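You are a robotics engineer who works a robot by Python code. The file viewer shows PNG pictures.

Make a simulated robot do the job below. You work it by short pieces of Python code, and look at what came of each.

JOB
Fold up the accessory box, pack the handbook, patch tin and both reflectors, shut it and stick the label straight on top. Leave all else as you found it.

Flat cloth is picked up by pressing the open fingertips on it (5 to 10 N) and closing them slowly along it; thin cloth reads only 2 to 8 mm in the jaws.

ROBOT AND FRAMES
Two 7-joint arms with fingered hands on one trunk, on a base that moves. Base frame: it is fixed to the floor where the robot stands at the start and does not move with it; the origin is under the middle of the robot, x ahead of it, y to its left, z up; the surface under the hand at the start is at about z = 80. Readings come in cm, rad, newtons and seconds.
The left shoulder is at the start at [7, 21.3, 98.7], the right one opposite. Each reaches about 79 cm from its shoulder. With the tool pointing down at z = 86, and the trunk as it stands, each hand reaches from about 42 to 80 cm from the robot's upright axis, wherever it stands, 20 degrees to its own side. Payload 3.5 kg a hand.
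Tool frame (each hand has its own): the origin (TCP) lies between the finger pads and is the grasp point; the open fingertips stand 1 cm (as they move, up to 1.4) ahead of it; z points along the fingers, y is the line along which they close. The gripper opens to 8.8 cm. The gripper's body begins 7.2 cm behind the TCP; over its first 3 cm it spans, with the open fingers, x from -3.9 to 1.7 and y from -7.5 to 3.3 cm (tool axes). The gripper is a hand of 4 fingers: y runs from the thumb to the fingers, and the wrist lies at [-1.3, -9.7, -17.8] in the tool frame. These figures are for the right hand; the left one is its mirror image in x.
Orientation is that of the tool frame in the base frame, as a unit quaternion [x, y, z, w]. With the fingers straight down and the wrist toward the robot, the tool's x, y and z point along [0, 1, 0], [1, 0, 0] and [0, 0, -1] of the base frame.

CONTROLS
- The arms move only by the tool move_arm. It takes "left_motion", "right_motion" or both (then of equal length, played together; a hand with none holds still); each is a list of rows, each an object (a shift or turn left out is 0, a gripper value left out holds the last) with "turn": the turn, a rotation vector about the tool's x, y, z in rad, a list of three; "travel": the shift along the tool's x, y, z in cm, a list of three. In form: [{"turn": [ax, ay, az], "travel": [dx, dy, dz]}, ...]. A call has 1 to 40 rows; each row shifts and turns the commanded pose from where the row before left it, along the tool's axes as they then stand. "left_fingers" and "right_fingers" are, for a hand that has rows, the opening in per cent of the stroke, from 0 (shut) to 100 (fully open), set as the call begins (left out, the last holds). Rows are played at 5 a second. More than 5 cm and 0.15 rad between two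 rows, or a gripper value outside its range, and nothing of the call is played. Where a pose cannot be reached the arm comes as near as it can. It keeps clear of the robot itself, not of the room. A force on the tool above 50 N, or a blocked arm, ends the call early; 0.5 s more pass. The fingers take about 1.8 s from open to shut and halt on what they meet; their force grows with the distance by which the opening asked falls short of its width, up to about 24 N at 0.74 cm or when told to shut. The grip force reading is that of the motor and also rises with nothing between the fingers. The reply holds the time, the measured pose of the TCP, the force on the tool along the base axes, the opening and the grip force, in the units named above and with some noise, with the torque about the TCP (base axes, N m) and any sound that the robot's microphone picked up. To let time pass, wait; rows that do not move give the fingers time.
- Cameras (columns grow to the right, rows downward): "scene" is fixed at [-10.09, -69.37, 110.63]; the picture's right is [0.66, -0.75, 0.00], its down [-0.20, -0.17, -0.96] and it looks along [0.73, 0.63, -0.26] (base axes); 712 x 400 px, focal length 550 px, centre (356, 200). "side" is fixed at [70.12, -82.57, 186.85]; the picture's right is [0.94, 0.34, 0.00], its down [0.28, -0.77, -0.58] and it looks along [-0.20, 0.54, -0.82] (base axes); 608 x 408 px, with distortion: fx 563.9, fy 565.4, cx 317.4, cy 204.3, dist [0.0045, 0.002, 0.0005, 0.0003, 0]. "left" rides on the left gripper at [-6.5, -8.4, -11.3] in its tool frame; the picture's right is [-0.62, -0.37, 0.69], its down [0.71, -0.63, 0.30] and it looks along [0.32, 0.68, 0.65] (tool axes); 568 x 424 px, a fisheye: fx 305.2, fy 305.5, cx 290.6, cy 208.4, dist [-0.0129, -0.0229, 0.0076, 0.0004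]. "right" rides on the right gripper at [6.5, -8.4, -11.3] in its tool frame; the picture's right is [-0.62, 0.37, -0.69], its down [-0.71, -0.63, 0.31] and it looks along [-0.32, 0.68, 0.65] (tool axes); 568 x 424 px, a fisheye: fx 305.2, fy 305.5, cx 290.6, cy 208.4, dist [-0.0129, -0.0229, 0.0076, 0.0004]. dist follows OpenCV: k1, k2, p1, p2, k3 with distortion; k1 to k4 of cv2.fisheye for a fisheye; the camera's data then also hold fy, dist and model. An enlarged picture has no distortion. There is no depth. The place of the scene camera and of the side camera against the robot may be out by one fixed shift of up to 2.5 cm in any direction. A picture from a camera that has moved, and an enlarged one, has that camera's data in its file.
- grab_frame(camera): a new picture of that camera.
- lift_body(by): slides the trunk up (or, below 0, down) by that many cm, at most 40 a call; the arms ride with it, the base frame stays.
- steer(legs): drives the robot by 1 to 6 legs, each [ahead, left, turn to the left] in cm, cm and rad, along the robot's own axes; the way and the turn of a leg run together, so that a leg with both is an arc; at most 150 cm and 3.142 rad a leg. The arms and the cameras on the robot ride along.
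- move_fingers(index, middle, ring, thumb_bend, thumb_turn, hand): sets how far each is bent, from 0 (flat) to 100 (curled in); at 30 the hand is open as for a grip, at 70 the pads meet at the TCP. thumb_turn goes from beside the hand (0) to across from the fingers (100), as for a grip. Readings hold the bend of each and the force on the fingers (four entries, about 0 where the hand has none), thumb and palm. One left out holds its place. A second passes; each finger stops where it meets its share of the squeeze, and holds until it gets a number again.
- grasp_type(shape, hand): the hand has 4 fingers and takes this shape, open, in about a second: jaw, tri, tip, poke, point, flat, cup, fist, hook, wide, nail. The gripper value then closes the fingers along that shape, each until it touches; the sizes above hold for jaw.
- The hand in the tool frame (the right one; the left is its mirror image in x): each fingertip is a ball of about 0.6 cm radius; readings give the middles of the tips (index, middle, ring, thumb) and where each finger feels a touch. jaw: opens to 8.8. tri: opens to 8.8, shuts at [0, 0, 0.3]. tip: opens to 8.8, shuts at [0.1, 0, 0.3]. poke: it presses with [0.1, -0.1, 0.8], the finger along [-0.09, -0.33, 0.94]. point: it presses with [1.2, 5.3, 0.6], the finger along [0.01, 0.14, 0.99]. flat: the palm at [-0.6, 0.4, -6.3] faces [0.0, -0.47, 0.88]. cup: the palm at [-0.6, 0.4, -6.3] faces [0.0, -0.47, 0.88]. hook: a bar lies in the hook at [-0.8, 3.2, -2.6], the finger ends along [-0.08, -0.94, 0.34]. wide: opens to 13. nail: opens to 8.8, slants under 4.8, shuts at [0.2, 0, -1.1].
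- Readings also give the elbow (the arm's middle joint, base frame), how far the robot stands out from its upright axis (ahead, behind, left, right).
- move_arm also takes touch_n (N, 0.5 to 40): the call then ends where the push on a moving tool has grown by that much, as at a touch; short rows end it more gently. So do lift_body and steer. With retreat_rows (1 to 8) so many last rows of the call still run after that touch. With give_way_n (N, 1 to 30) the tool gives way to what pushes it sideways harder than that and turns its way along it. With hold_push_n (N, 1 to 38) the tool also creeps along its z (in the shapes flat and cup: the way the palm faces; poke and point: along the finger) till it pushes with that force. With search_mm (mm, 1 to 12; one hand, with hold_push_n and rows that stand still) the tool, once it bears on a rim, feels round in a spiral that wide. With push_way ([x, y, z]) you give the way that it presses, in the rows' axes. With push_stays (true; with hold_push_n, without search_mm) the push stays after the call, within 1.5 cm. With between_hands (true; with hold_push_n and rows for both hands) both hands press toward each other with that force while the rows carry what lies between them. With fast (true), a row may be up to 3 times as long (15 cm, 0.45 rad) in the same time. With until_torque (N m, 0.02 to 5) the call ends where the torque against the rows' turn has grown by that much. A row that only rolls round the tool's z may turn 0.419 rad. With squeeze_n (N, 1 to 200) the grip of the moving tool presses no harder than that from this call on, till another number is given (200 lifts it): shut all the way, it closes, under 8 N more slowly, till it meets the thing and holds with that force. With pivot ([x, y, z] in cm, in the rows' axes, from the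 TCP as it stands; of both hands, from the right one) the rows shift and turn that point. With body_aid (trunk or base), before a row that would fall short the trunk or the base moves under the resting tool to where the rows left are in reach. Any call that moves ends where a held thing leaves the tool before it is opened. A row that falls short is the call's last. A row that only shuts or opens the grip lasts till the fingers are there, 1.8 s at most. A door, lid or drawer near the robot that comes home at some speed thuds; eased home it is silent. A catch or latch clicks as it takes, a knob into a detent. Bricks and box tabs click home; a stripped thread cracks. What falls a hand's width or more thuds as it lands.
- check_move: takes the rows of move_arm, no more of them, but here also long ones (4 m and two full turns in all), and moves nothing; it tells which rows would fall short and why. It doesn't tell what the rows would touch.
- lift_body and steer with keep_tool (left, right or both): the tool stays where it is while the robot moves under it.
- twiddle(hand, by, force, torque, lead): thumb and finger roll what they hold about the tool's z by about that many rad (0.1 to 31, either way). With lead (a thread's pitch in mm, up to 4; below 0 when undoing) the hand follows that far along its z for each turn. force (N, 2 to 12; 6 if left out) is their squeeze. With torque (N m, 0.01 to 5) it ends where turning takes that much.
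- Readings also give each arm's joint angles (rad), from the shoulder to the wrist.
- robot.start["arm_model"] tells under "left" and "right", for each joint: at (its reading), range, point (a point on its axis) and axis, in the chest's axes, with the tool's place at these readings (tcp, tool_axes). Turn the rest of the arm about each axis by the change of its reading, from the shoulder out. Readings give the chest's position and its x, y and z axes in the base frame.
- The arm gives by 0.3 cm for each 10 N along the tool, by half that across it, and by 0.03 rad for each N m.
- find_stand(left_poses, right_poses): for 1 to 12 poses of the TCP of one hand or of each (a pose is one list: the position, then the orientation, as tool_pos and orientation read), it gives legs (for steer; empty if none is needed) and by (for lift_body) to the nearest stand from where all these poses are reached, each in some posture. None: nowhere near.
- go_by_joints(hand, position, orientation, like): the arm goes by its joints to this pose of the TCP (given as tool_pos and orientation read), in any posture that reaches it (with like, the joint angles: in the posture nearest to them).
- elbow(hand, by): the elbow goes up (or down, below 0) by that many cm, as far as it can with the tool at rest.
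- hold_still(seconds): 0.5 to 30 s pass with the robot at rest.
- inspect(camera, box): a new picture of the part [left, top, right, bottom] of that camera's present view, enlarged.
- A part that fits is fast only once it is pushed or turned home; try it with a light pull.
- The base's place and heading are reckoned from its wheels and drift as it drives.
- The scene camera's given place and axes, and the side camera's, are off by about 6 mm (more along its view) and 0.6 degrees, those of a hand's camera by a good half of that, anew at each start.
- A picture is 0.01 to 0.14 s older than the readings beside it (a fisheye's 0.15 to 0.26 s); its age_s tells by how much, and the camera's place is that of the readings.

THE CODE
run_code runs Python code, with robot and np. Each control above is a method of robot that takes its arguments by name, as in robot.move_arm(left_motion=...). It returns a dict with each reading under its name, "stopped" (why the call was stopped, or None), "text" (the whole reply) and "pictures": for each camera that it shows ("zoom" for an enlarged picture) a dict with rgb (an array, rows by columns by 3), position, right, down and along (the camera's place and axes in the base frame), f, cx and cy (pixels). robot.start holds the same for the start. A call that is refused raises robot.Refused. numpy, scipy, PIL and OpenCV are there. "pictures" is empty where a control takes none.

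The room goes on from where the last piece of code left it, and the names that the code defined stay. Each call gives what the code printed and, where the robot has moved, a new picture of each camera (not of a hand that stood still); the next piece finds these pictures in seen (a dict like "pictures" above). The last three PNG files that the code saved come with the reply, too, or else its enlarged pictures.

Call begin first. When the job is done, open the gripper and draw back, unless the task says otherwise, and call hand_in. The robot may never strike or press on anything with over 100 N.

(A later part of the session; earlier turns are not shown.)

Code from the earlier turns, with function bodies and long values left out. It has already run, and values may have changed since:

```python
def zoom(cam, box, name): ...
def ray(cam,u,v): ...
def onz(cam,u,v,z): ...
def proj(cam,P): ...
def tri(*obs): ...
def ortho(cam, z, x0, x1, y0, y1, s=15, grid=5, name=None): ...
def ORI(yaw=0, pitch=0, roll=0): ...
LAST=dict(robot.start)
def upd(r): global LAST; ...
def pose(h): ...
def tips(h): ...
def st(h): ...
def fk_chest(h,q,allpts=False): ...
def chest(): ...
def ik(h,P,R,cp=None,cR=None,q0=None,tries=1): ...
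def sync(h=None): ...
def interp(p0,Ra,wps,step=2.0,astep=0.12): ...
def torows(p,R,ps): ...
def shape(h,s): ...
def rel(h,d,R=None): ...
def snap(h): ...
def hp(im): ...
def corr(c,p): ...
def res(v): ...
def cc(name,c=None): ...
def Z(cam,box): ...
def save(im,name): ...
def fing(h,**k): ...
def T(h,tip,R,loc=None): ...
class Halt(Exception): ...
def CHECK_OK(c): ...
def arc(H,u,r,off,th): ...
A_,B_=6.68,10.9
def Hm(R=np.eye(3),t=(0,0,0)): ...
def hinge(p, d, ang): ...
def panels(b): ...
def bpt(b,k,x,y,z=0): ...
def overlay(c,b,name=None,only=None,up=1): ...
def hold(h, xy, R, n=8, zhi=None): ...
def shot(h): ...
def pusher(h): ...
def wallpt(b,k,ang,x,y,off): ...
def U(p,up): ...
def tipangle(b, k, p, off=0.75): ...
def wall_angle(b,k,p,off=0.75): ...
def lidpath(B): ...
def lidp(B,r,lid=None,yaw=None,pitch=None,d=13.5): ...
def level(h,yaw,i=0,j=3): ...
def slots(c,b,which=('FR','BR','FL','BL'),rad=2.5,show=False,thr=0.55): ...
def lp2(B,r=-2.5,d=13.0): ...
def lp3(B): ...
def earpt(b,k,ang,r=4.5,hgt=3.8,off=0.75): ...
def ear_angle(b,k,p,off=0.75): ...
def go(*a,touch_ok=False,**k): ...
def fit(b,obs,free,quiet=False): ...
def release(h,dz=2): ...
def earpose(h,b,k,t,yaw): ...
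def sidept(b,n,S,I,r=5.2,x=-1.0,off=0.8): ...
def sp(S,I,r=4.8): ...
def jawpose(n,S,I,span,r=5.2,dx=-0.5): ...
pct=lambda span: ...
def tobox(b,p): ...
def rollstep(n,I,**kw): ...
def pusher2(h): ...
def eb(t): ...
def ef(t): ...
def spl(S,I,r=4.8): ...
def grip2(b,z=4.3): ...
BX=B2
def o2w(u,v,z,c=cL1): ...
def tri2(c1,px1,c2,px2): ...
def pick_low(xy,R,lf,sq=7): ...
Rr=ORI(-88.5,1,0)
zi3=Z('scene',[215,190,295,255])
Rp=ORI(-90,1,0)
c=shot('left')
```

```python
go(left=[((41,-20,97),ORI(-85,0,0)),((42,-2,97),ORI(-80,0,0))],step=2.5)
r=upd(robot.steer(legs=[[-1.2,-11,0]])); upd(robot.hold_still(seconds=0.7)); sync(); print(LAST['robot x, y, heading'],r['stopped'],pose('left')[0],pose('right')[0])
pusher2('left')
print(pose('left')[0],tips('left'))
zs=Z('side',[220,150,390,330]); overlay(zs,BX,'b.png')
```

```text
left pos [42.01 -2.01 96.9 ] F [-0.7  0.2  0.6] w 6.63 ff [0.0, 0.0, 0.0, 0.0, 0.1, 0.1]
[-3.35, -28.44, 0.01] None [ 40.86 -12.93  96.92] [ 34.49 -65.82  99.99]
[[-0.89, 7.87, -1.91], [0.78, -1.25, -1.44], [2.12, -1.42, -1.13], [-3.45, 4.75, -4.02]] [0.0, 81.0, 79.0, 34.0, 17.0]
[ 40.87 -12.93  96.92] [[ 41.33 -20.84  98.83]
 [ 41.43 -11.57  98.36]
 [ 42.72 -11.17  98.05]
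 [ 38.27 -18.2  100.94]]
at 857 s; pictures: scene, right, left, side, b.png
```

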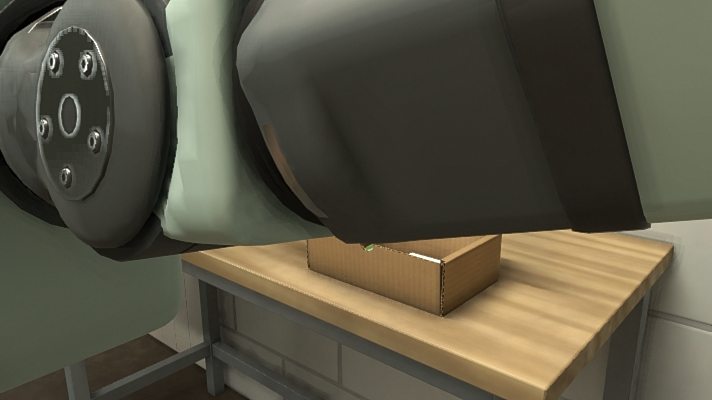

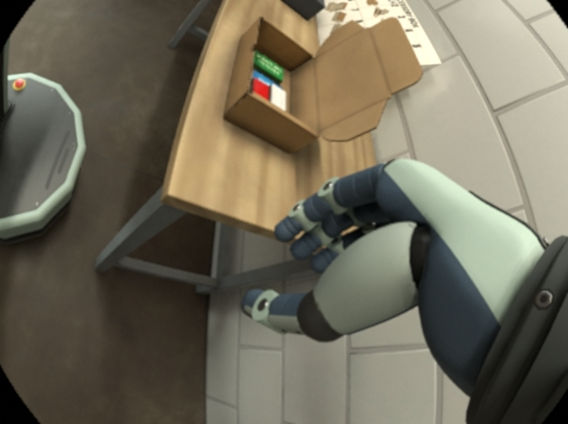

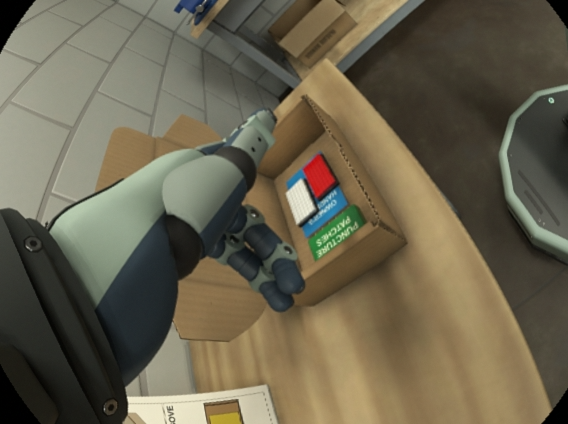

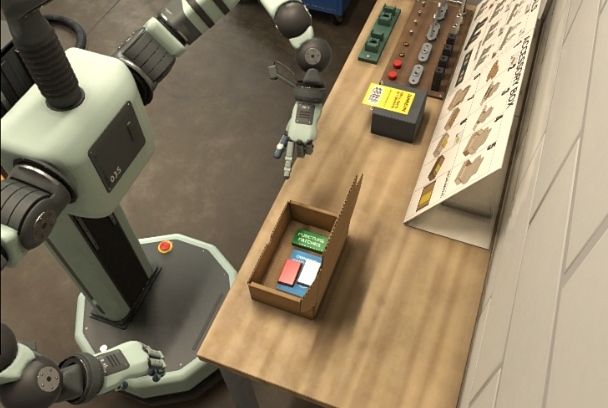

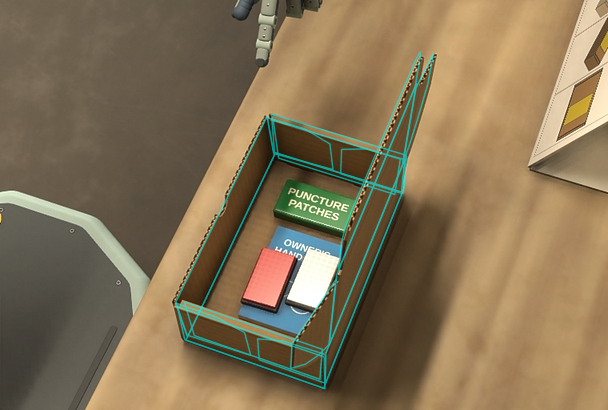

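```python
RL=ORI(-90,20,0); RH=ORI(8,0,0)
def bw(x,y,z,b=None): return bpt(b or BX,'base',x,y,z-0.15)
go(left=[T('left',bw(0,21,15),RL),T('left',bw(8.5,19,12.8),RL)],right=[((36,-45,97),ORI(40,0)),(bw(-6.95,1,11),RH)],rf=30,pad=3)
cl=shot('left'); overlay(cl,BX,'a.png',up=2); cr=shot('right'); overlay(cr,BX,'b.png',up=2)
print(LAST['left_joint angles'],LAST['right_joint angles'])
```

```text
left pos [56.39 -3.13 88.17] F [0.7 0.7 0.4] w 3.04 ff [0.1, 0.0, 0.0, 0.0, 0.1, 0.0]
right pos [ 40.14 -27.77  90.98] F [ 0.9 -0.4  0.1] w 2.72 ff [0.0, 0.1, 0.1, 0.0, 0.0, 0.0]
[1.724, 0.578, 0.92, 0.646, 0.342, -1.478, -2.126] [2.374, 0.089, 1.094, 2.11, 1.012, 0.117, 0.274]
at 862 s; pictures: scene, right, left, side, a.png, b.png
```

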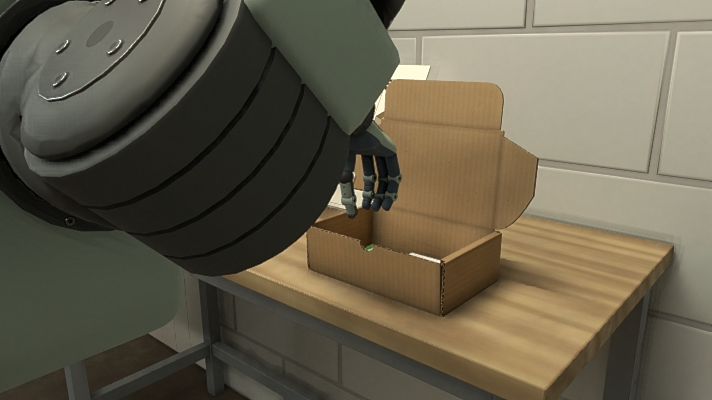

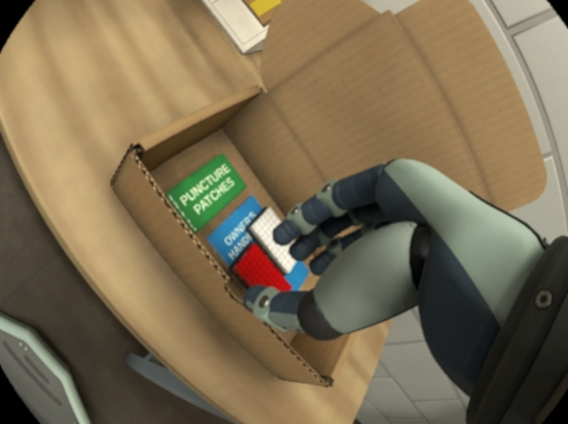

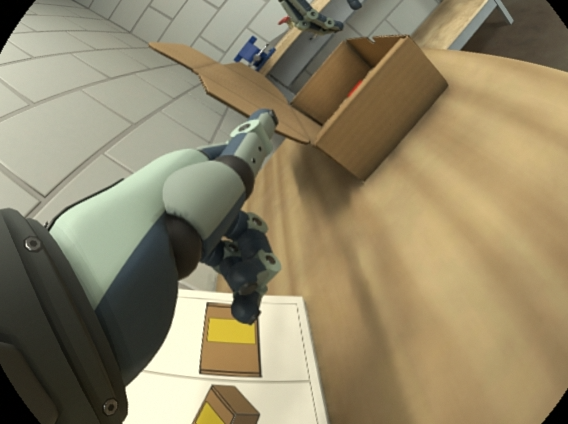

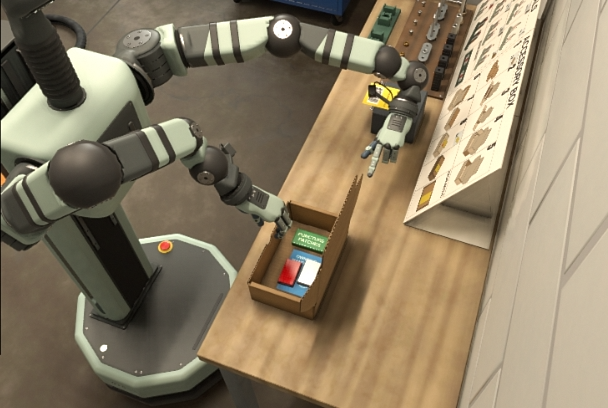

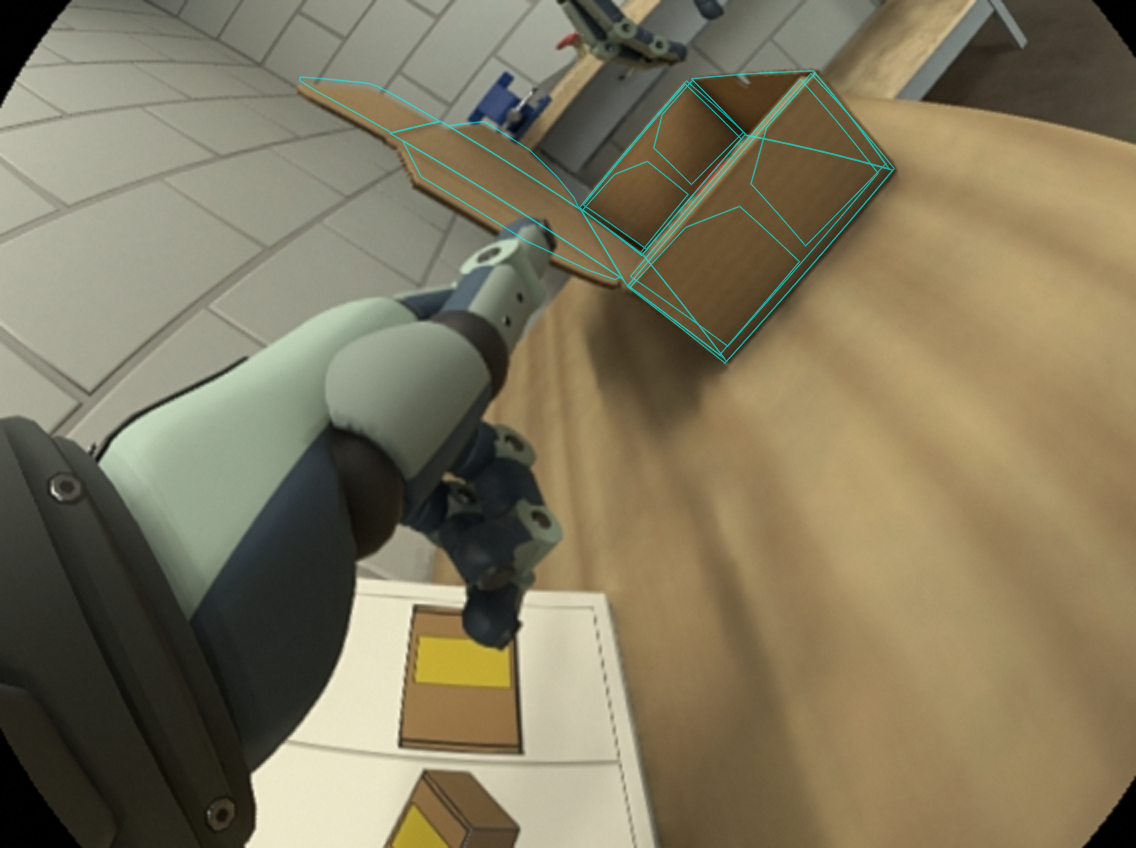

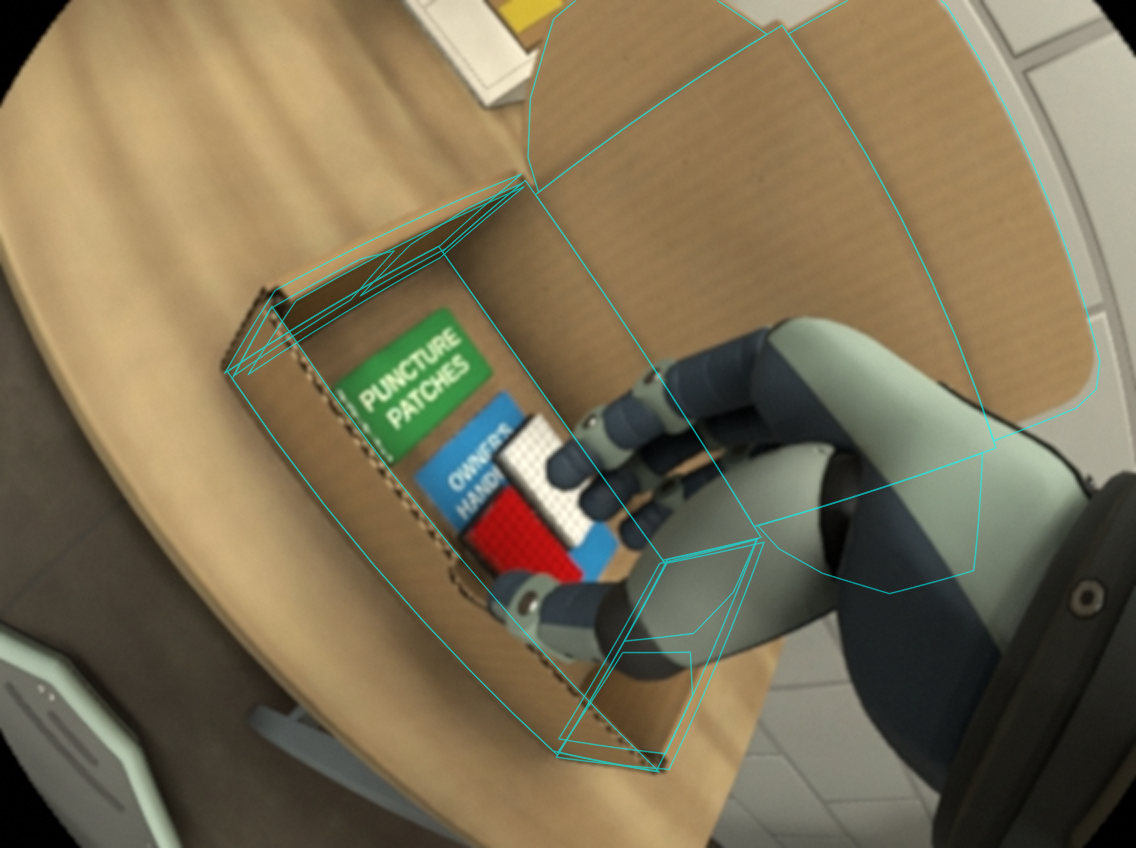

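```python
RH=ORI(1,0,0)
go(right=[(bw(-6.9,1,8),RH)],step=1.5,quiet=True)
go(right=[(bw(-6.9,1,4.3),RH)],step=0.5,touch_n=2)
go(right=[],rf=0,pad=6,squeeze_n=16)
for i in range(2): go(right=[],pad=6,hold_push_n=7,push_stays=True)
go(left=[T('left',bw(8.6,14.1,12.7),RL)],step=0.5,touch_n=2)
print(tobox(BX,tips('left')[0]))
zs=Z('side',[220,150,390,330]); overlay(zs,BX,'b.png')
```

```text
right pos [ 40.11 -27.9   84.36] F [-0.3  0.  -0.3] w 2.72 ff [0.1, 0.0, 0.0, 0.1, 0.0, 0.1]
right pos [ 40.1  -27.89  84.36] F [ 0.8 -0.3 -0.2] w 0.01 ff [9.3, 2.8, 2.9, 0.0, 15.0, 0.1]
right pos [ 40.19 -27.85  84.24] F [-0.9 -1.   6.4] w 0.01 ff [10.0, 2.6, 3.2, 0.2, 15.8, 0.0]
right pos [ 40.19 -27.7   84.13] F [-0.7  1.5  4.9] w 0.01 ff [11.2, 2.7, 3.4, 0.0, 16.5, 0.0]
left pos [56.45 -8.17 88.3 ] F [ 0.5  0.  -0.3] w 3.0 ff [0.2, 0.1, 0.0, 0.0, 0.1, 0.1]
[ 8.43 13.96 12.7 ]
at 874 s; pictures: scene, right, left, side, b.png
```

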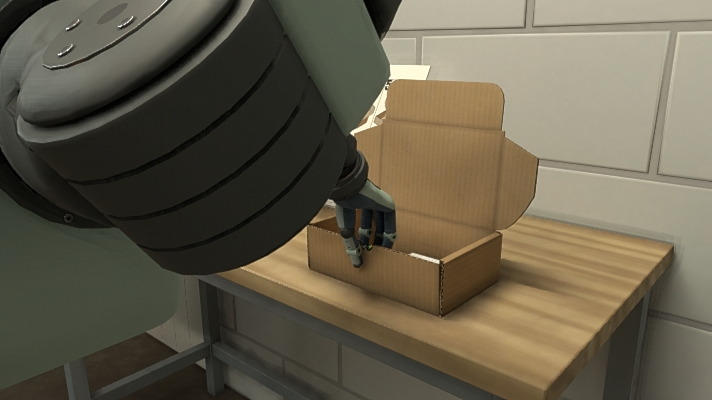

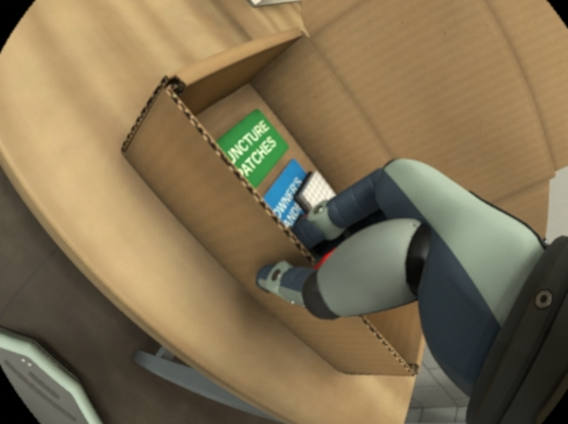

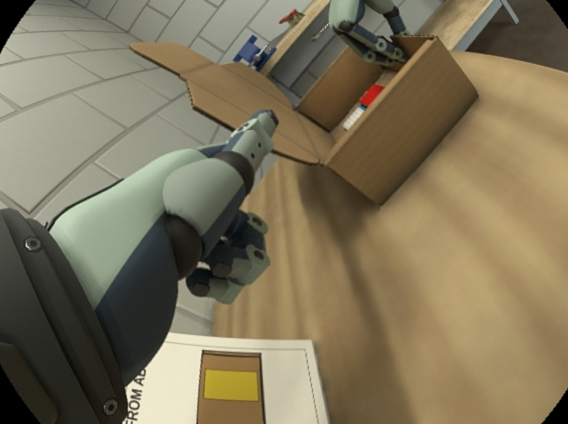

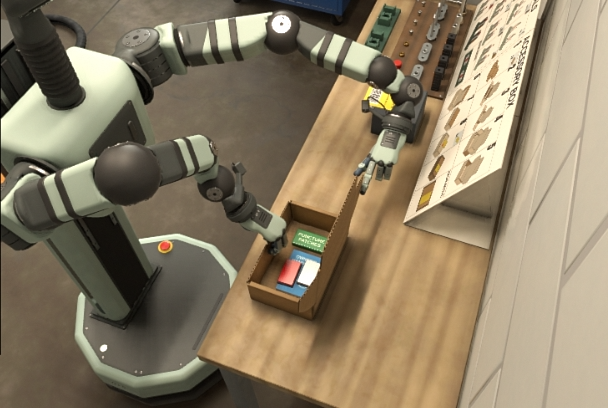

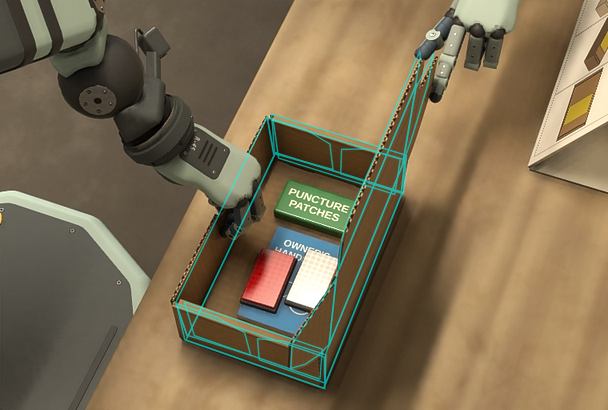

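```python
go(left=[T('left',bw(7.5,14.1,12.7),RL),T('left',bw(4.4,13.9,12.7),RL),T('left',bw(2.9,12.6,12.7),RL)],step=0.4)
print(tobox(BX,tips('left')[0]))
b=dict(BX,dL=60,lid=5)
zs=Z('side',[220,150,390,330]); overlay(zs,b,'b.png'); cr=shot('right'); overlay(cr,b,'a.png',up=2)
```

```text
left pos [50.77 -9.65 88.11] F [ 1.8  2.4 -0.9] w 2.99 ff [2.6, 0.0, 0.0, 0.1, 0.0, 0.0]
[ 2.76 12.62 12.31]
at 878 s; pictures: scene, left, side, b.png, a.png
```

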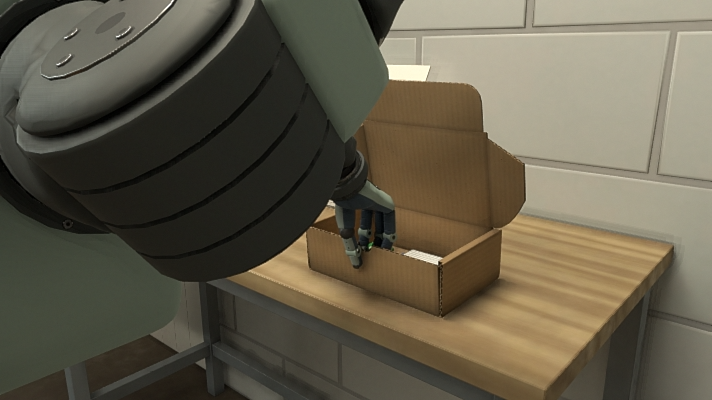

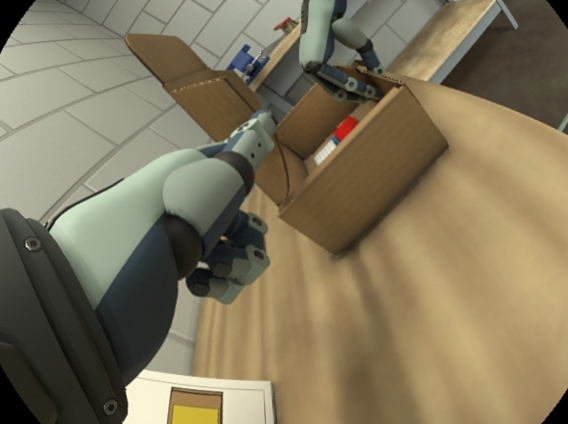

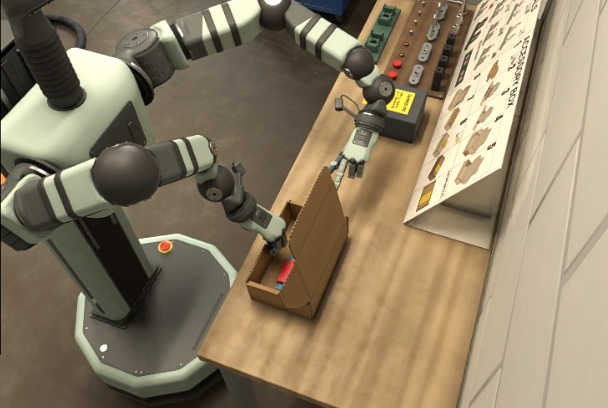

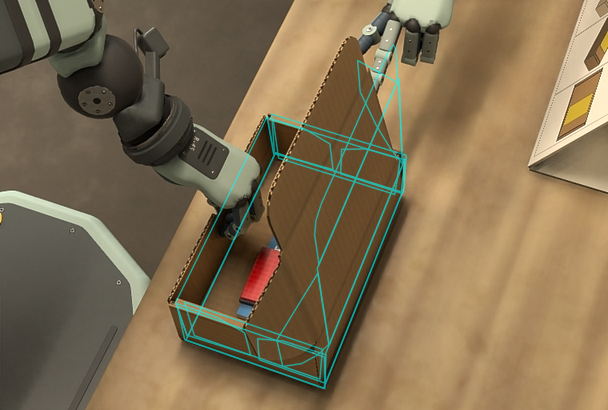

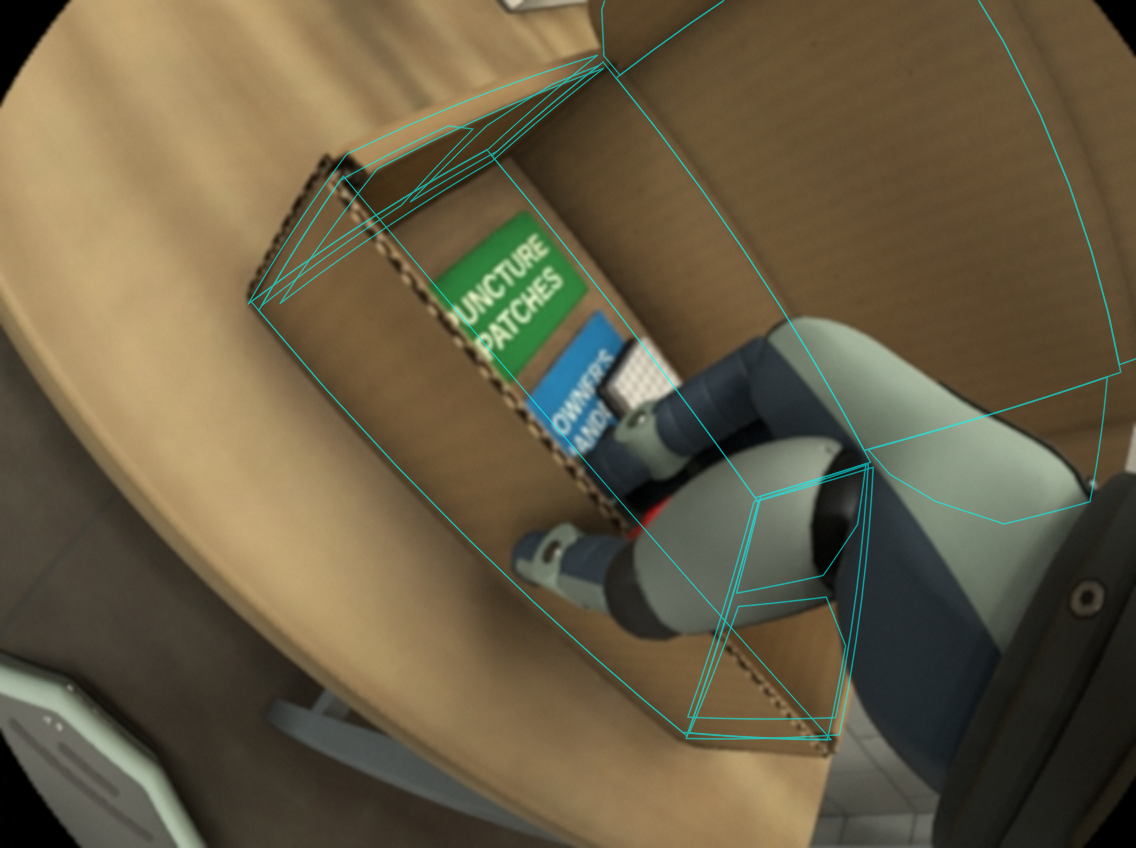

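```python
go(left=[T('left',bw(2.1,11.7,12.9),RL),T('left',bw(2.0,10.5,13.1),RL)],step=0.3)
print(tobox(BX,tips('left')[0]))
go(left=[T('left',bw(2.6,9.0,13.1),RL)],step=0.3)
print(tobox(BX,tips('left')[0]))
b=dict(BX,dL=108,lid=5)
zs=Z('side',[220,130,390,330]); overlay(zs,b,'b.png'); cl=shot('left'); overlay(cl,b,'a.png',up=2)
```

```text
left pos [ 49.66 -11.83  88.54] F [1.1 2.7 0.8] w 2.94 ff [1.9, 0.1, 0.0, 0.0, 0.0, 0.1]
[ 1.61 10.44 12.56]
left pos [ 50.34 -13.12  88.62] F [ 0.1  1.8 -0.2] w 2.94 ff [2.1, 0.0, 0.0, 0.0, 0.1, 0.1]
[ 2.28  9.15 12.64]
at 883 s; pictures: scene, left, side, b.png, a.png
```

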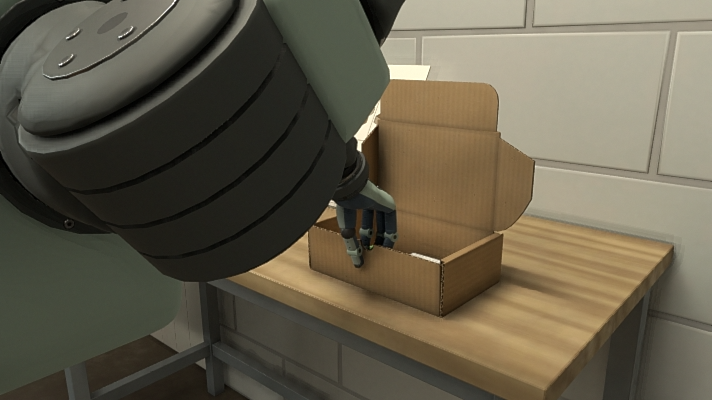

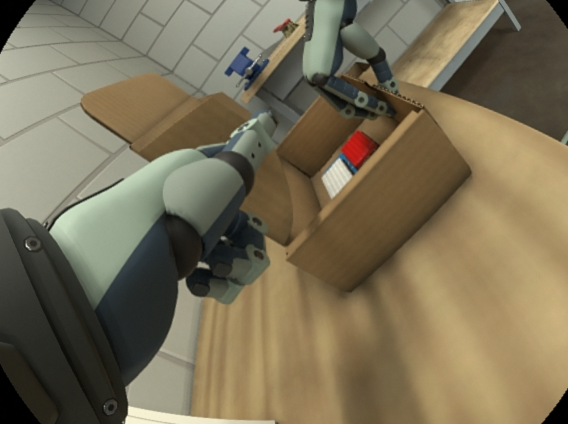

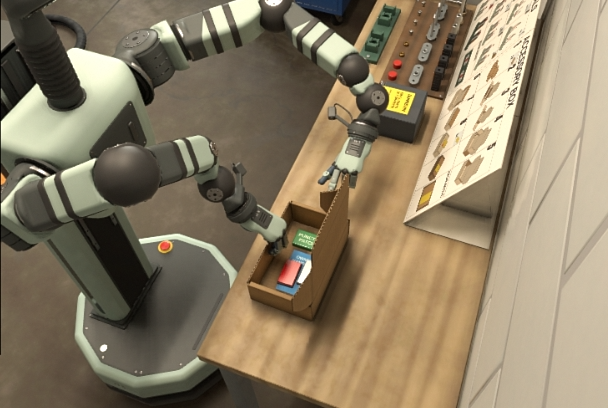

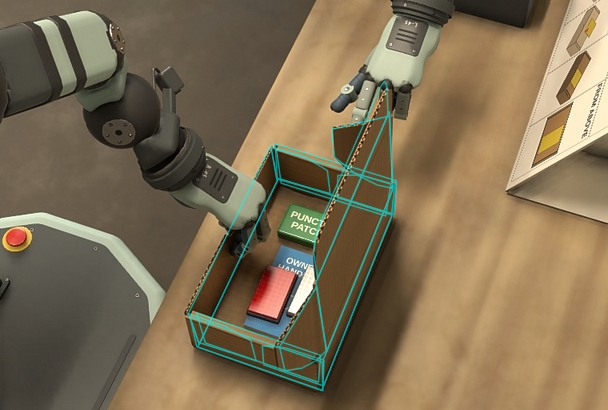

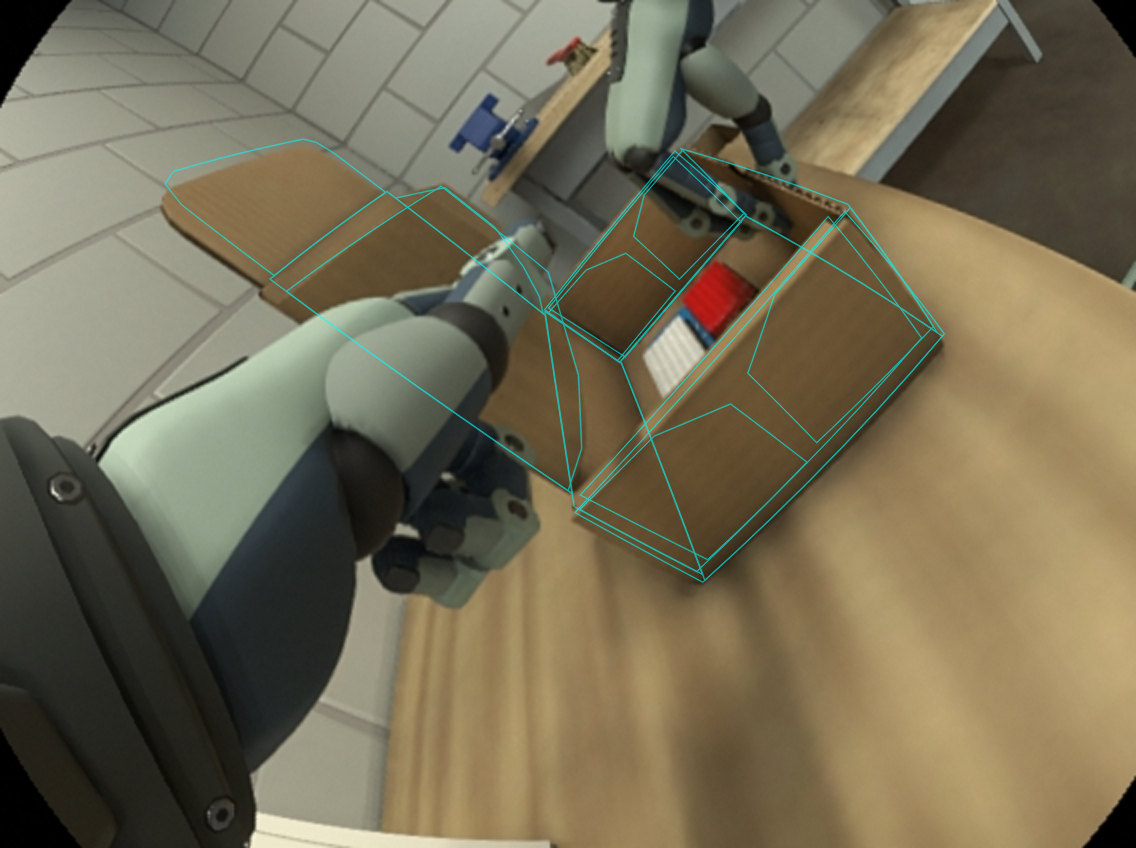

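```python
go(left=[T('left',bw(2.3,11,13.1),RL),T('left',bw(2.3,14,13.1),RL)],step=0.5,pad=3)
b=dict(BX,dL=80,lid=4)
zs=Z('side',[280,150,380,250]); overlay(zs,b,'b.png'); cl=shot('left'); overlay(cl,b,'a.png',up=2); cr=shot('right'); overlay(cr,b,'c.png',up=2)
```

```text
left pos [50.2  -8.18 88.38] F [ 0.8 -0.3 -0.4] w 2.99 ff [0.0, 0.0, 0.0, 0.0, 0.1, 0.0]
at 887 s; pictures: scene, left, side, b.png, a.png, c.png
```

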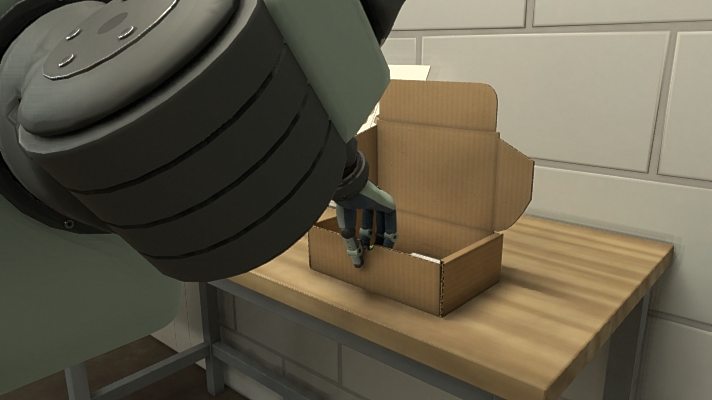

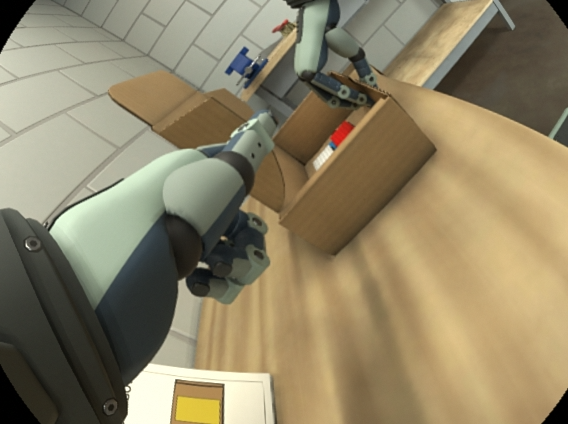

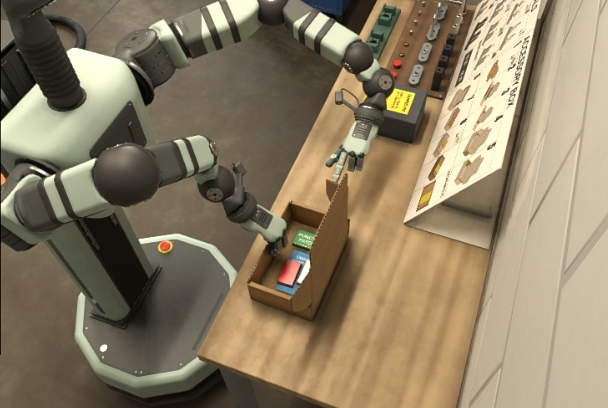

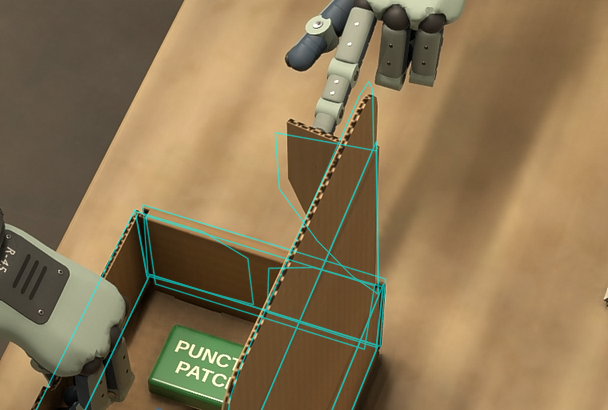

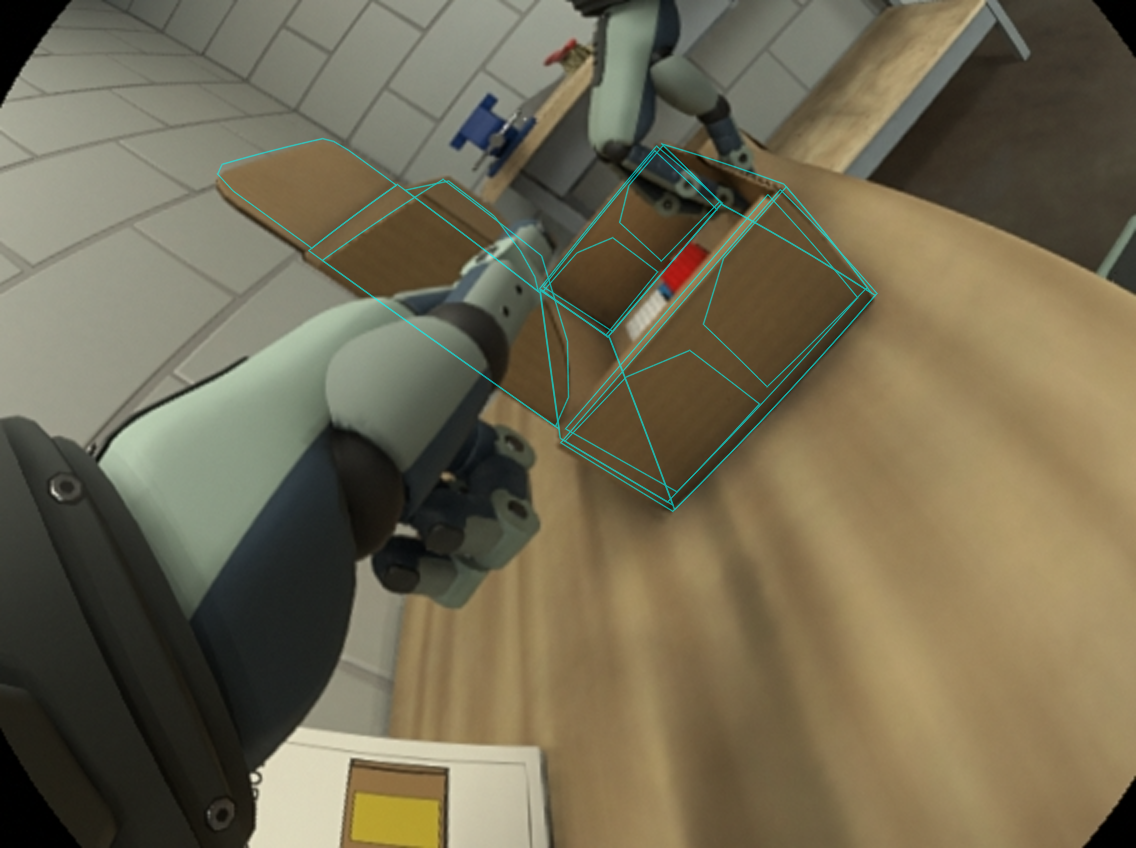

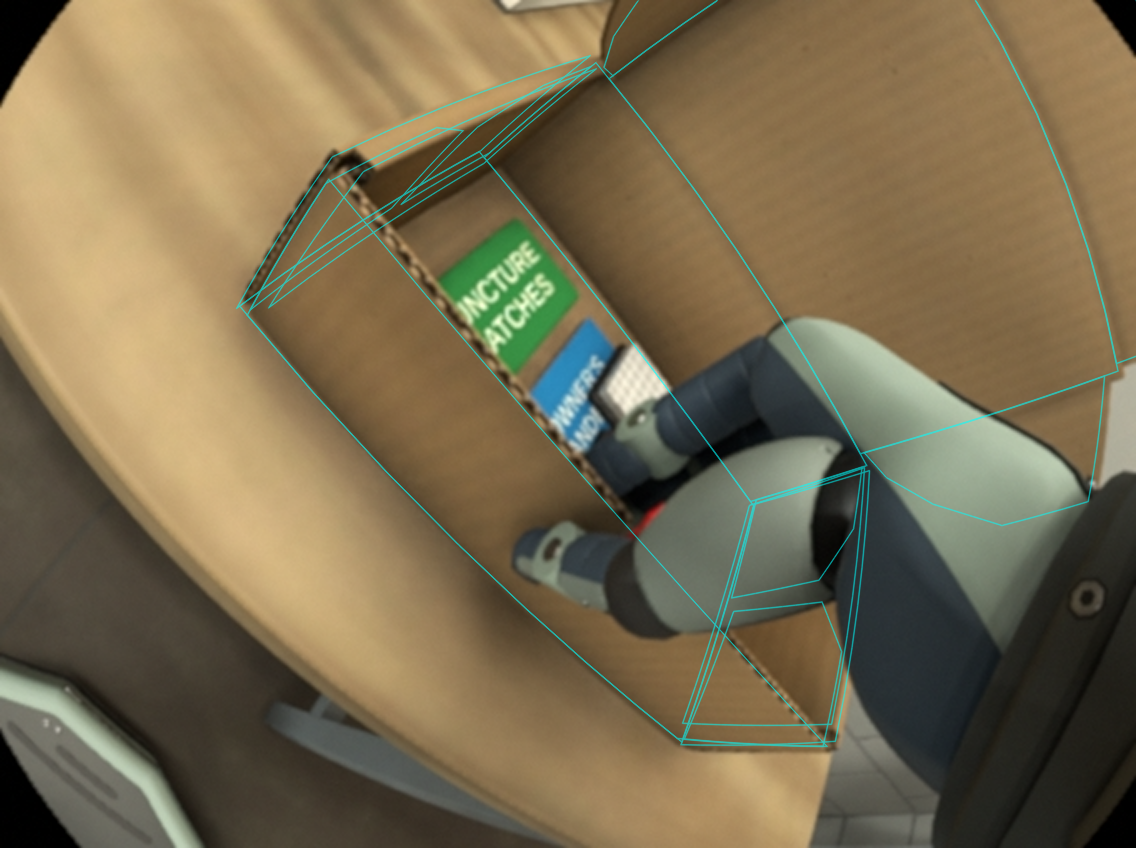

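```python
xl=A_+6.6; xt=xl+13
b1=fit(dict(BX,dL=70,lid=4),[(zs,'dL',(xl+10.3,15.4),(289,121)),(zs,'dL',(xl+5.7,15.4),(288,178)),(zs,'T',(xt+5.5,8.85),(373,97))],['dL','lid'])
go(left=[T('left',bw(2.3,11,13.1),RL),T('left',bw(2.6,9.2,13.1),RL),T('left',bw(3.0,7.95,13.1),RL)],step=0.35,pad=2)
print(tobox(BX,tips('left')[0]))
go(left=[T('left',bw(2.6,9.5,13.1),RL),T('left',bw(2.3,14,13.1),RL)],step=0.5,pad=3)
b=dict(BX,dL=84,lid=3)
zs=Z('side',[280,150,380,250]); overlay(zs,b,'b.png')
```

```text
{'dL': 72.29, 'lid': 2.76} res [ -1.2   0.6   1.4  -0.4   3.9 -13.7]
left pos [ 50.78 -14.07  88.5 ] F [-0.2  2.1 -0.5] w 2.9 ff [1.6, 0.0, 0.0, 0.1, 0.0, 0.0]
[ 2.62  8.08 13.09]
left pos [50.16 -8.19 88.5 ] F [ 0.3  0.  -0.5] w 3.01 ff [0.1, 0.0, 0.0, 0.0, 0.0, 0.0]
at 895 s; pictures: scene, side, b.png
```

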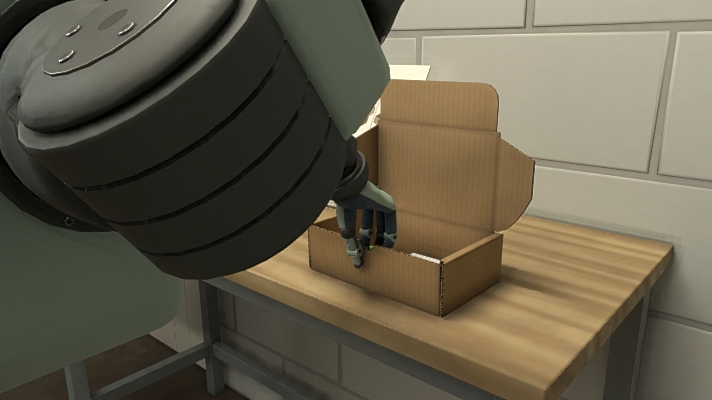

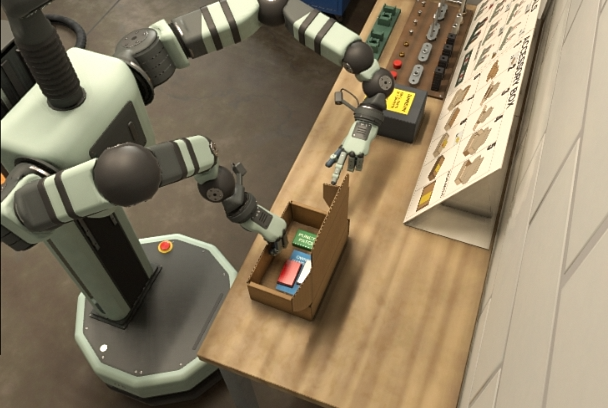

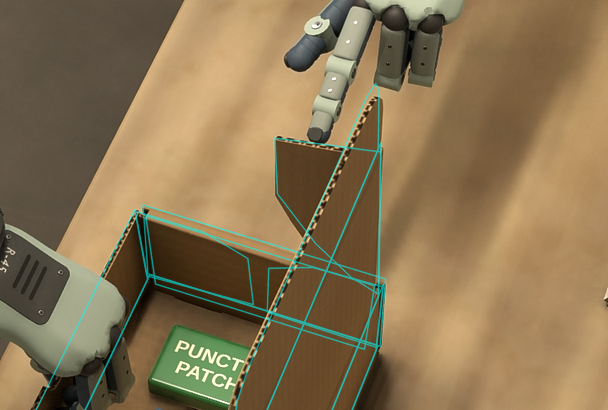

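```python
BX.update(dL=84,lid=3)
go(right=[],rf=32,pad=4,okstop=True); sync('right')
go(right=[(bw(-6.9,1,11),RH)],step=0.8,okstop=True)
go(left=[T('left',bw(-2,20,16),RL)],right=[(bw(-8,-22,16),ORI(60,10))])
shape('left','jaw'); sync('left'); pusher2('right')
RR=ORI(90,20,0); RH=ORI(-1,0,0)
go(right=[T('right',bw(0,-21,15),RR),T('right',bw(8.3,-19,12.8),RR)],left=[(bw(-7,14,14),ORI(-40,0)),(bw(-6.85,-1,11),RH)],lf=30,pad=3)
cl=shot('left'); overlay(cl,BX,'a.png',up=2); cr=shot('right'); overlay(cr,BX,'b.png',up=2)
print(LAST['left_joint angles'],LAST['right_joint angles'])
```

```text
right pos [ 40.15 -27.93  83.89] F [ 0.2 -0.1  0.6] w 2.75 ff [0.0, 0.0, 0.1, 0.1, 0.0, 0.0]
right pos [ 40.05 -27.82  91.  ] F [ 0.1  0.3 -1.5] w 2.75 ff [0.0, 0.0, 0.0, 0.1, 0.0, 0.0]
left pos [45.71 -2.16 91.45] F [-0.2  1.3 -0.3] w 3.01 ff [0.1, 0.1, 0.1, 0.1, 0.0, 0.0]
right pos [ 38.9  -51.08  95.89] F [-0.5 -0.2  0.6] w 2.75 ff [0.0, 0.0, 0.0, 0.0, 0.0, 0.0]
[[0.95, 8.09, -2.09], [-0.81, -1.37, -4.06], [-1.95, -1.38, -4.68], [3.42, 4.67, -3.92]] [0.0, 94.0, 96.0, 33.0, 16.0]
left pos [ 40.14 -30.19  91.15] F [-0.5  0.1  0.4] w 2.64 ff [0.0, 0.1, 0.0, 0.0, 0.0, 0.1]
right pos [ 56.1  -55.    88.13] F [-0.3  0.2  1.2] w 3.04 ff [0.0, 0.0, 0.0, 0.0, 0.1, 0.0]
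[2.276, 0.045, 1.22, 2.046, 1.22, 0.115, 0.386] [1.733, 0.621, 0.885, 0.686, 0.223, -1.471, -2.028]
at 916 s; pictures: scene, right, left, side, a.png, b.png
```

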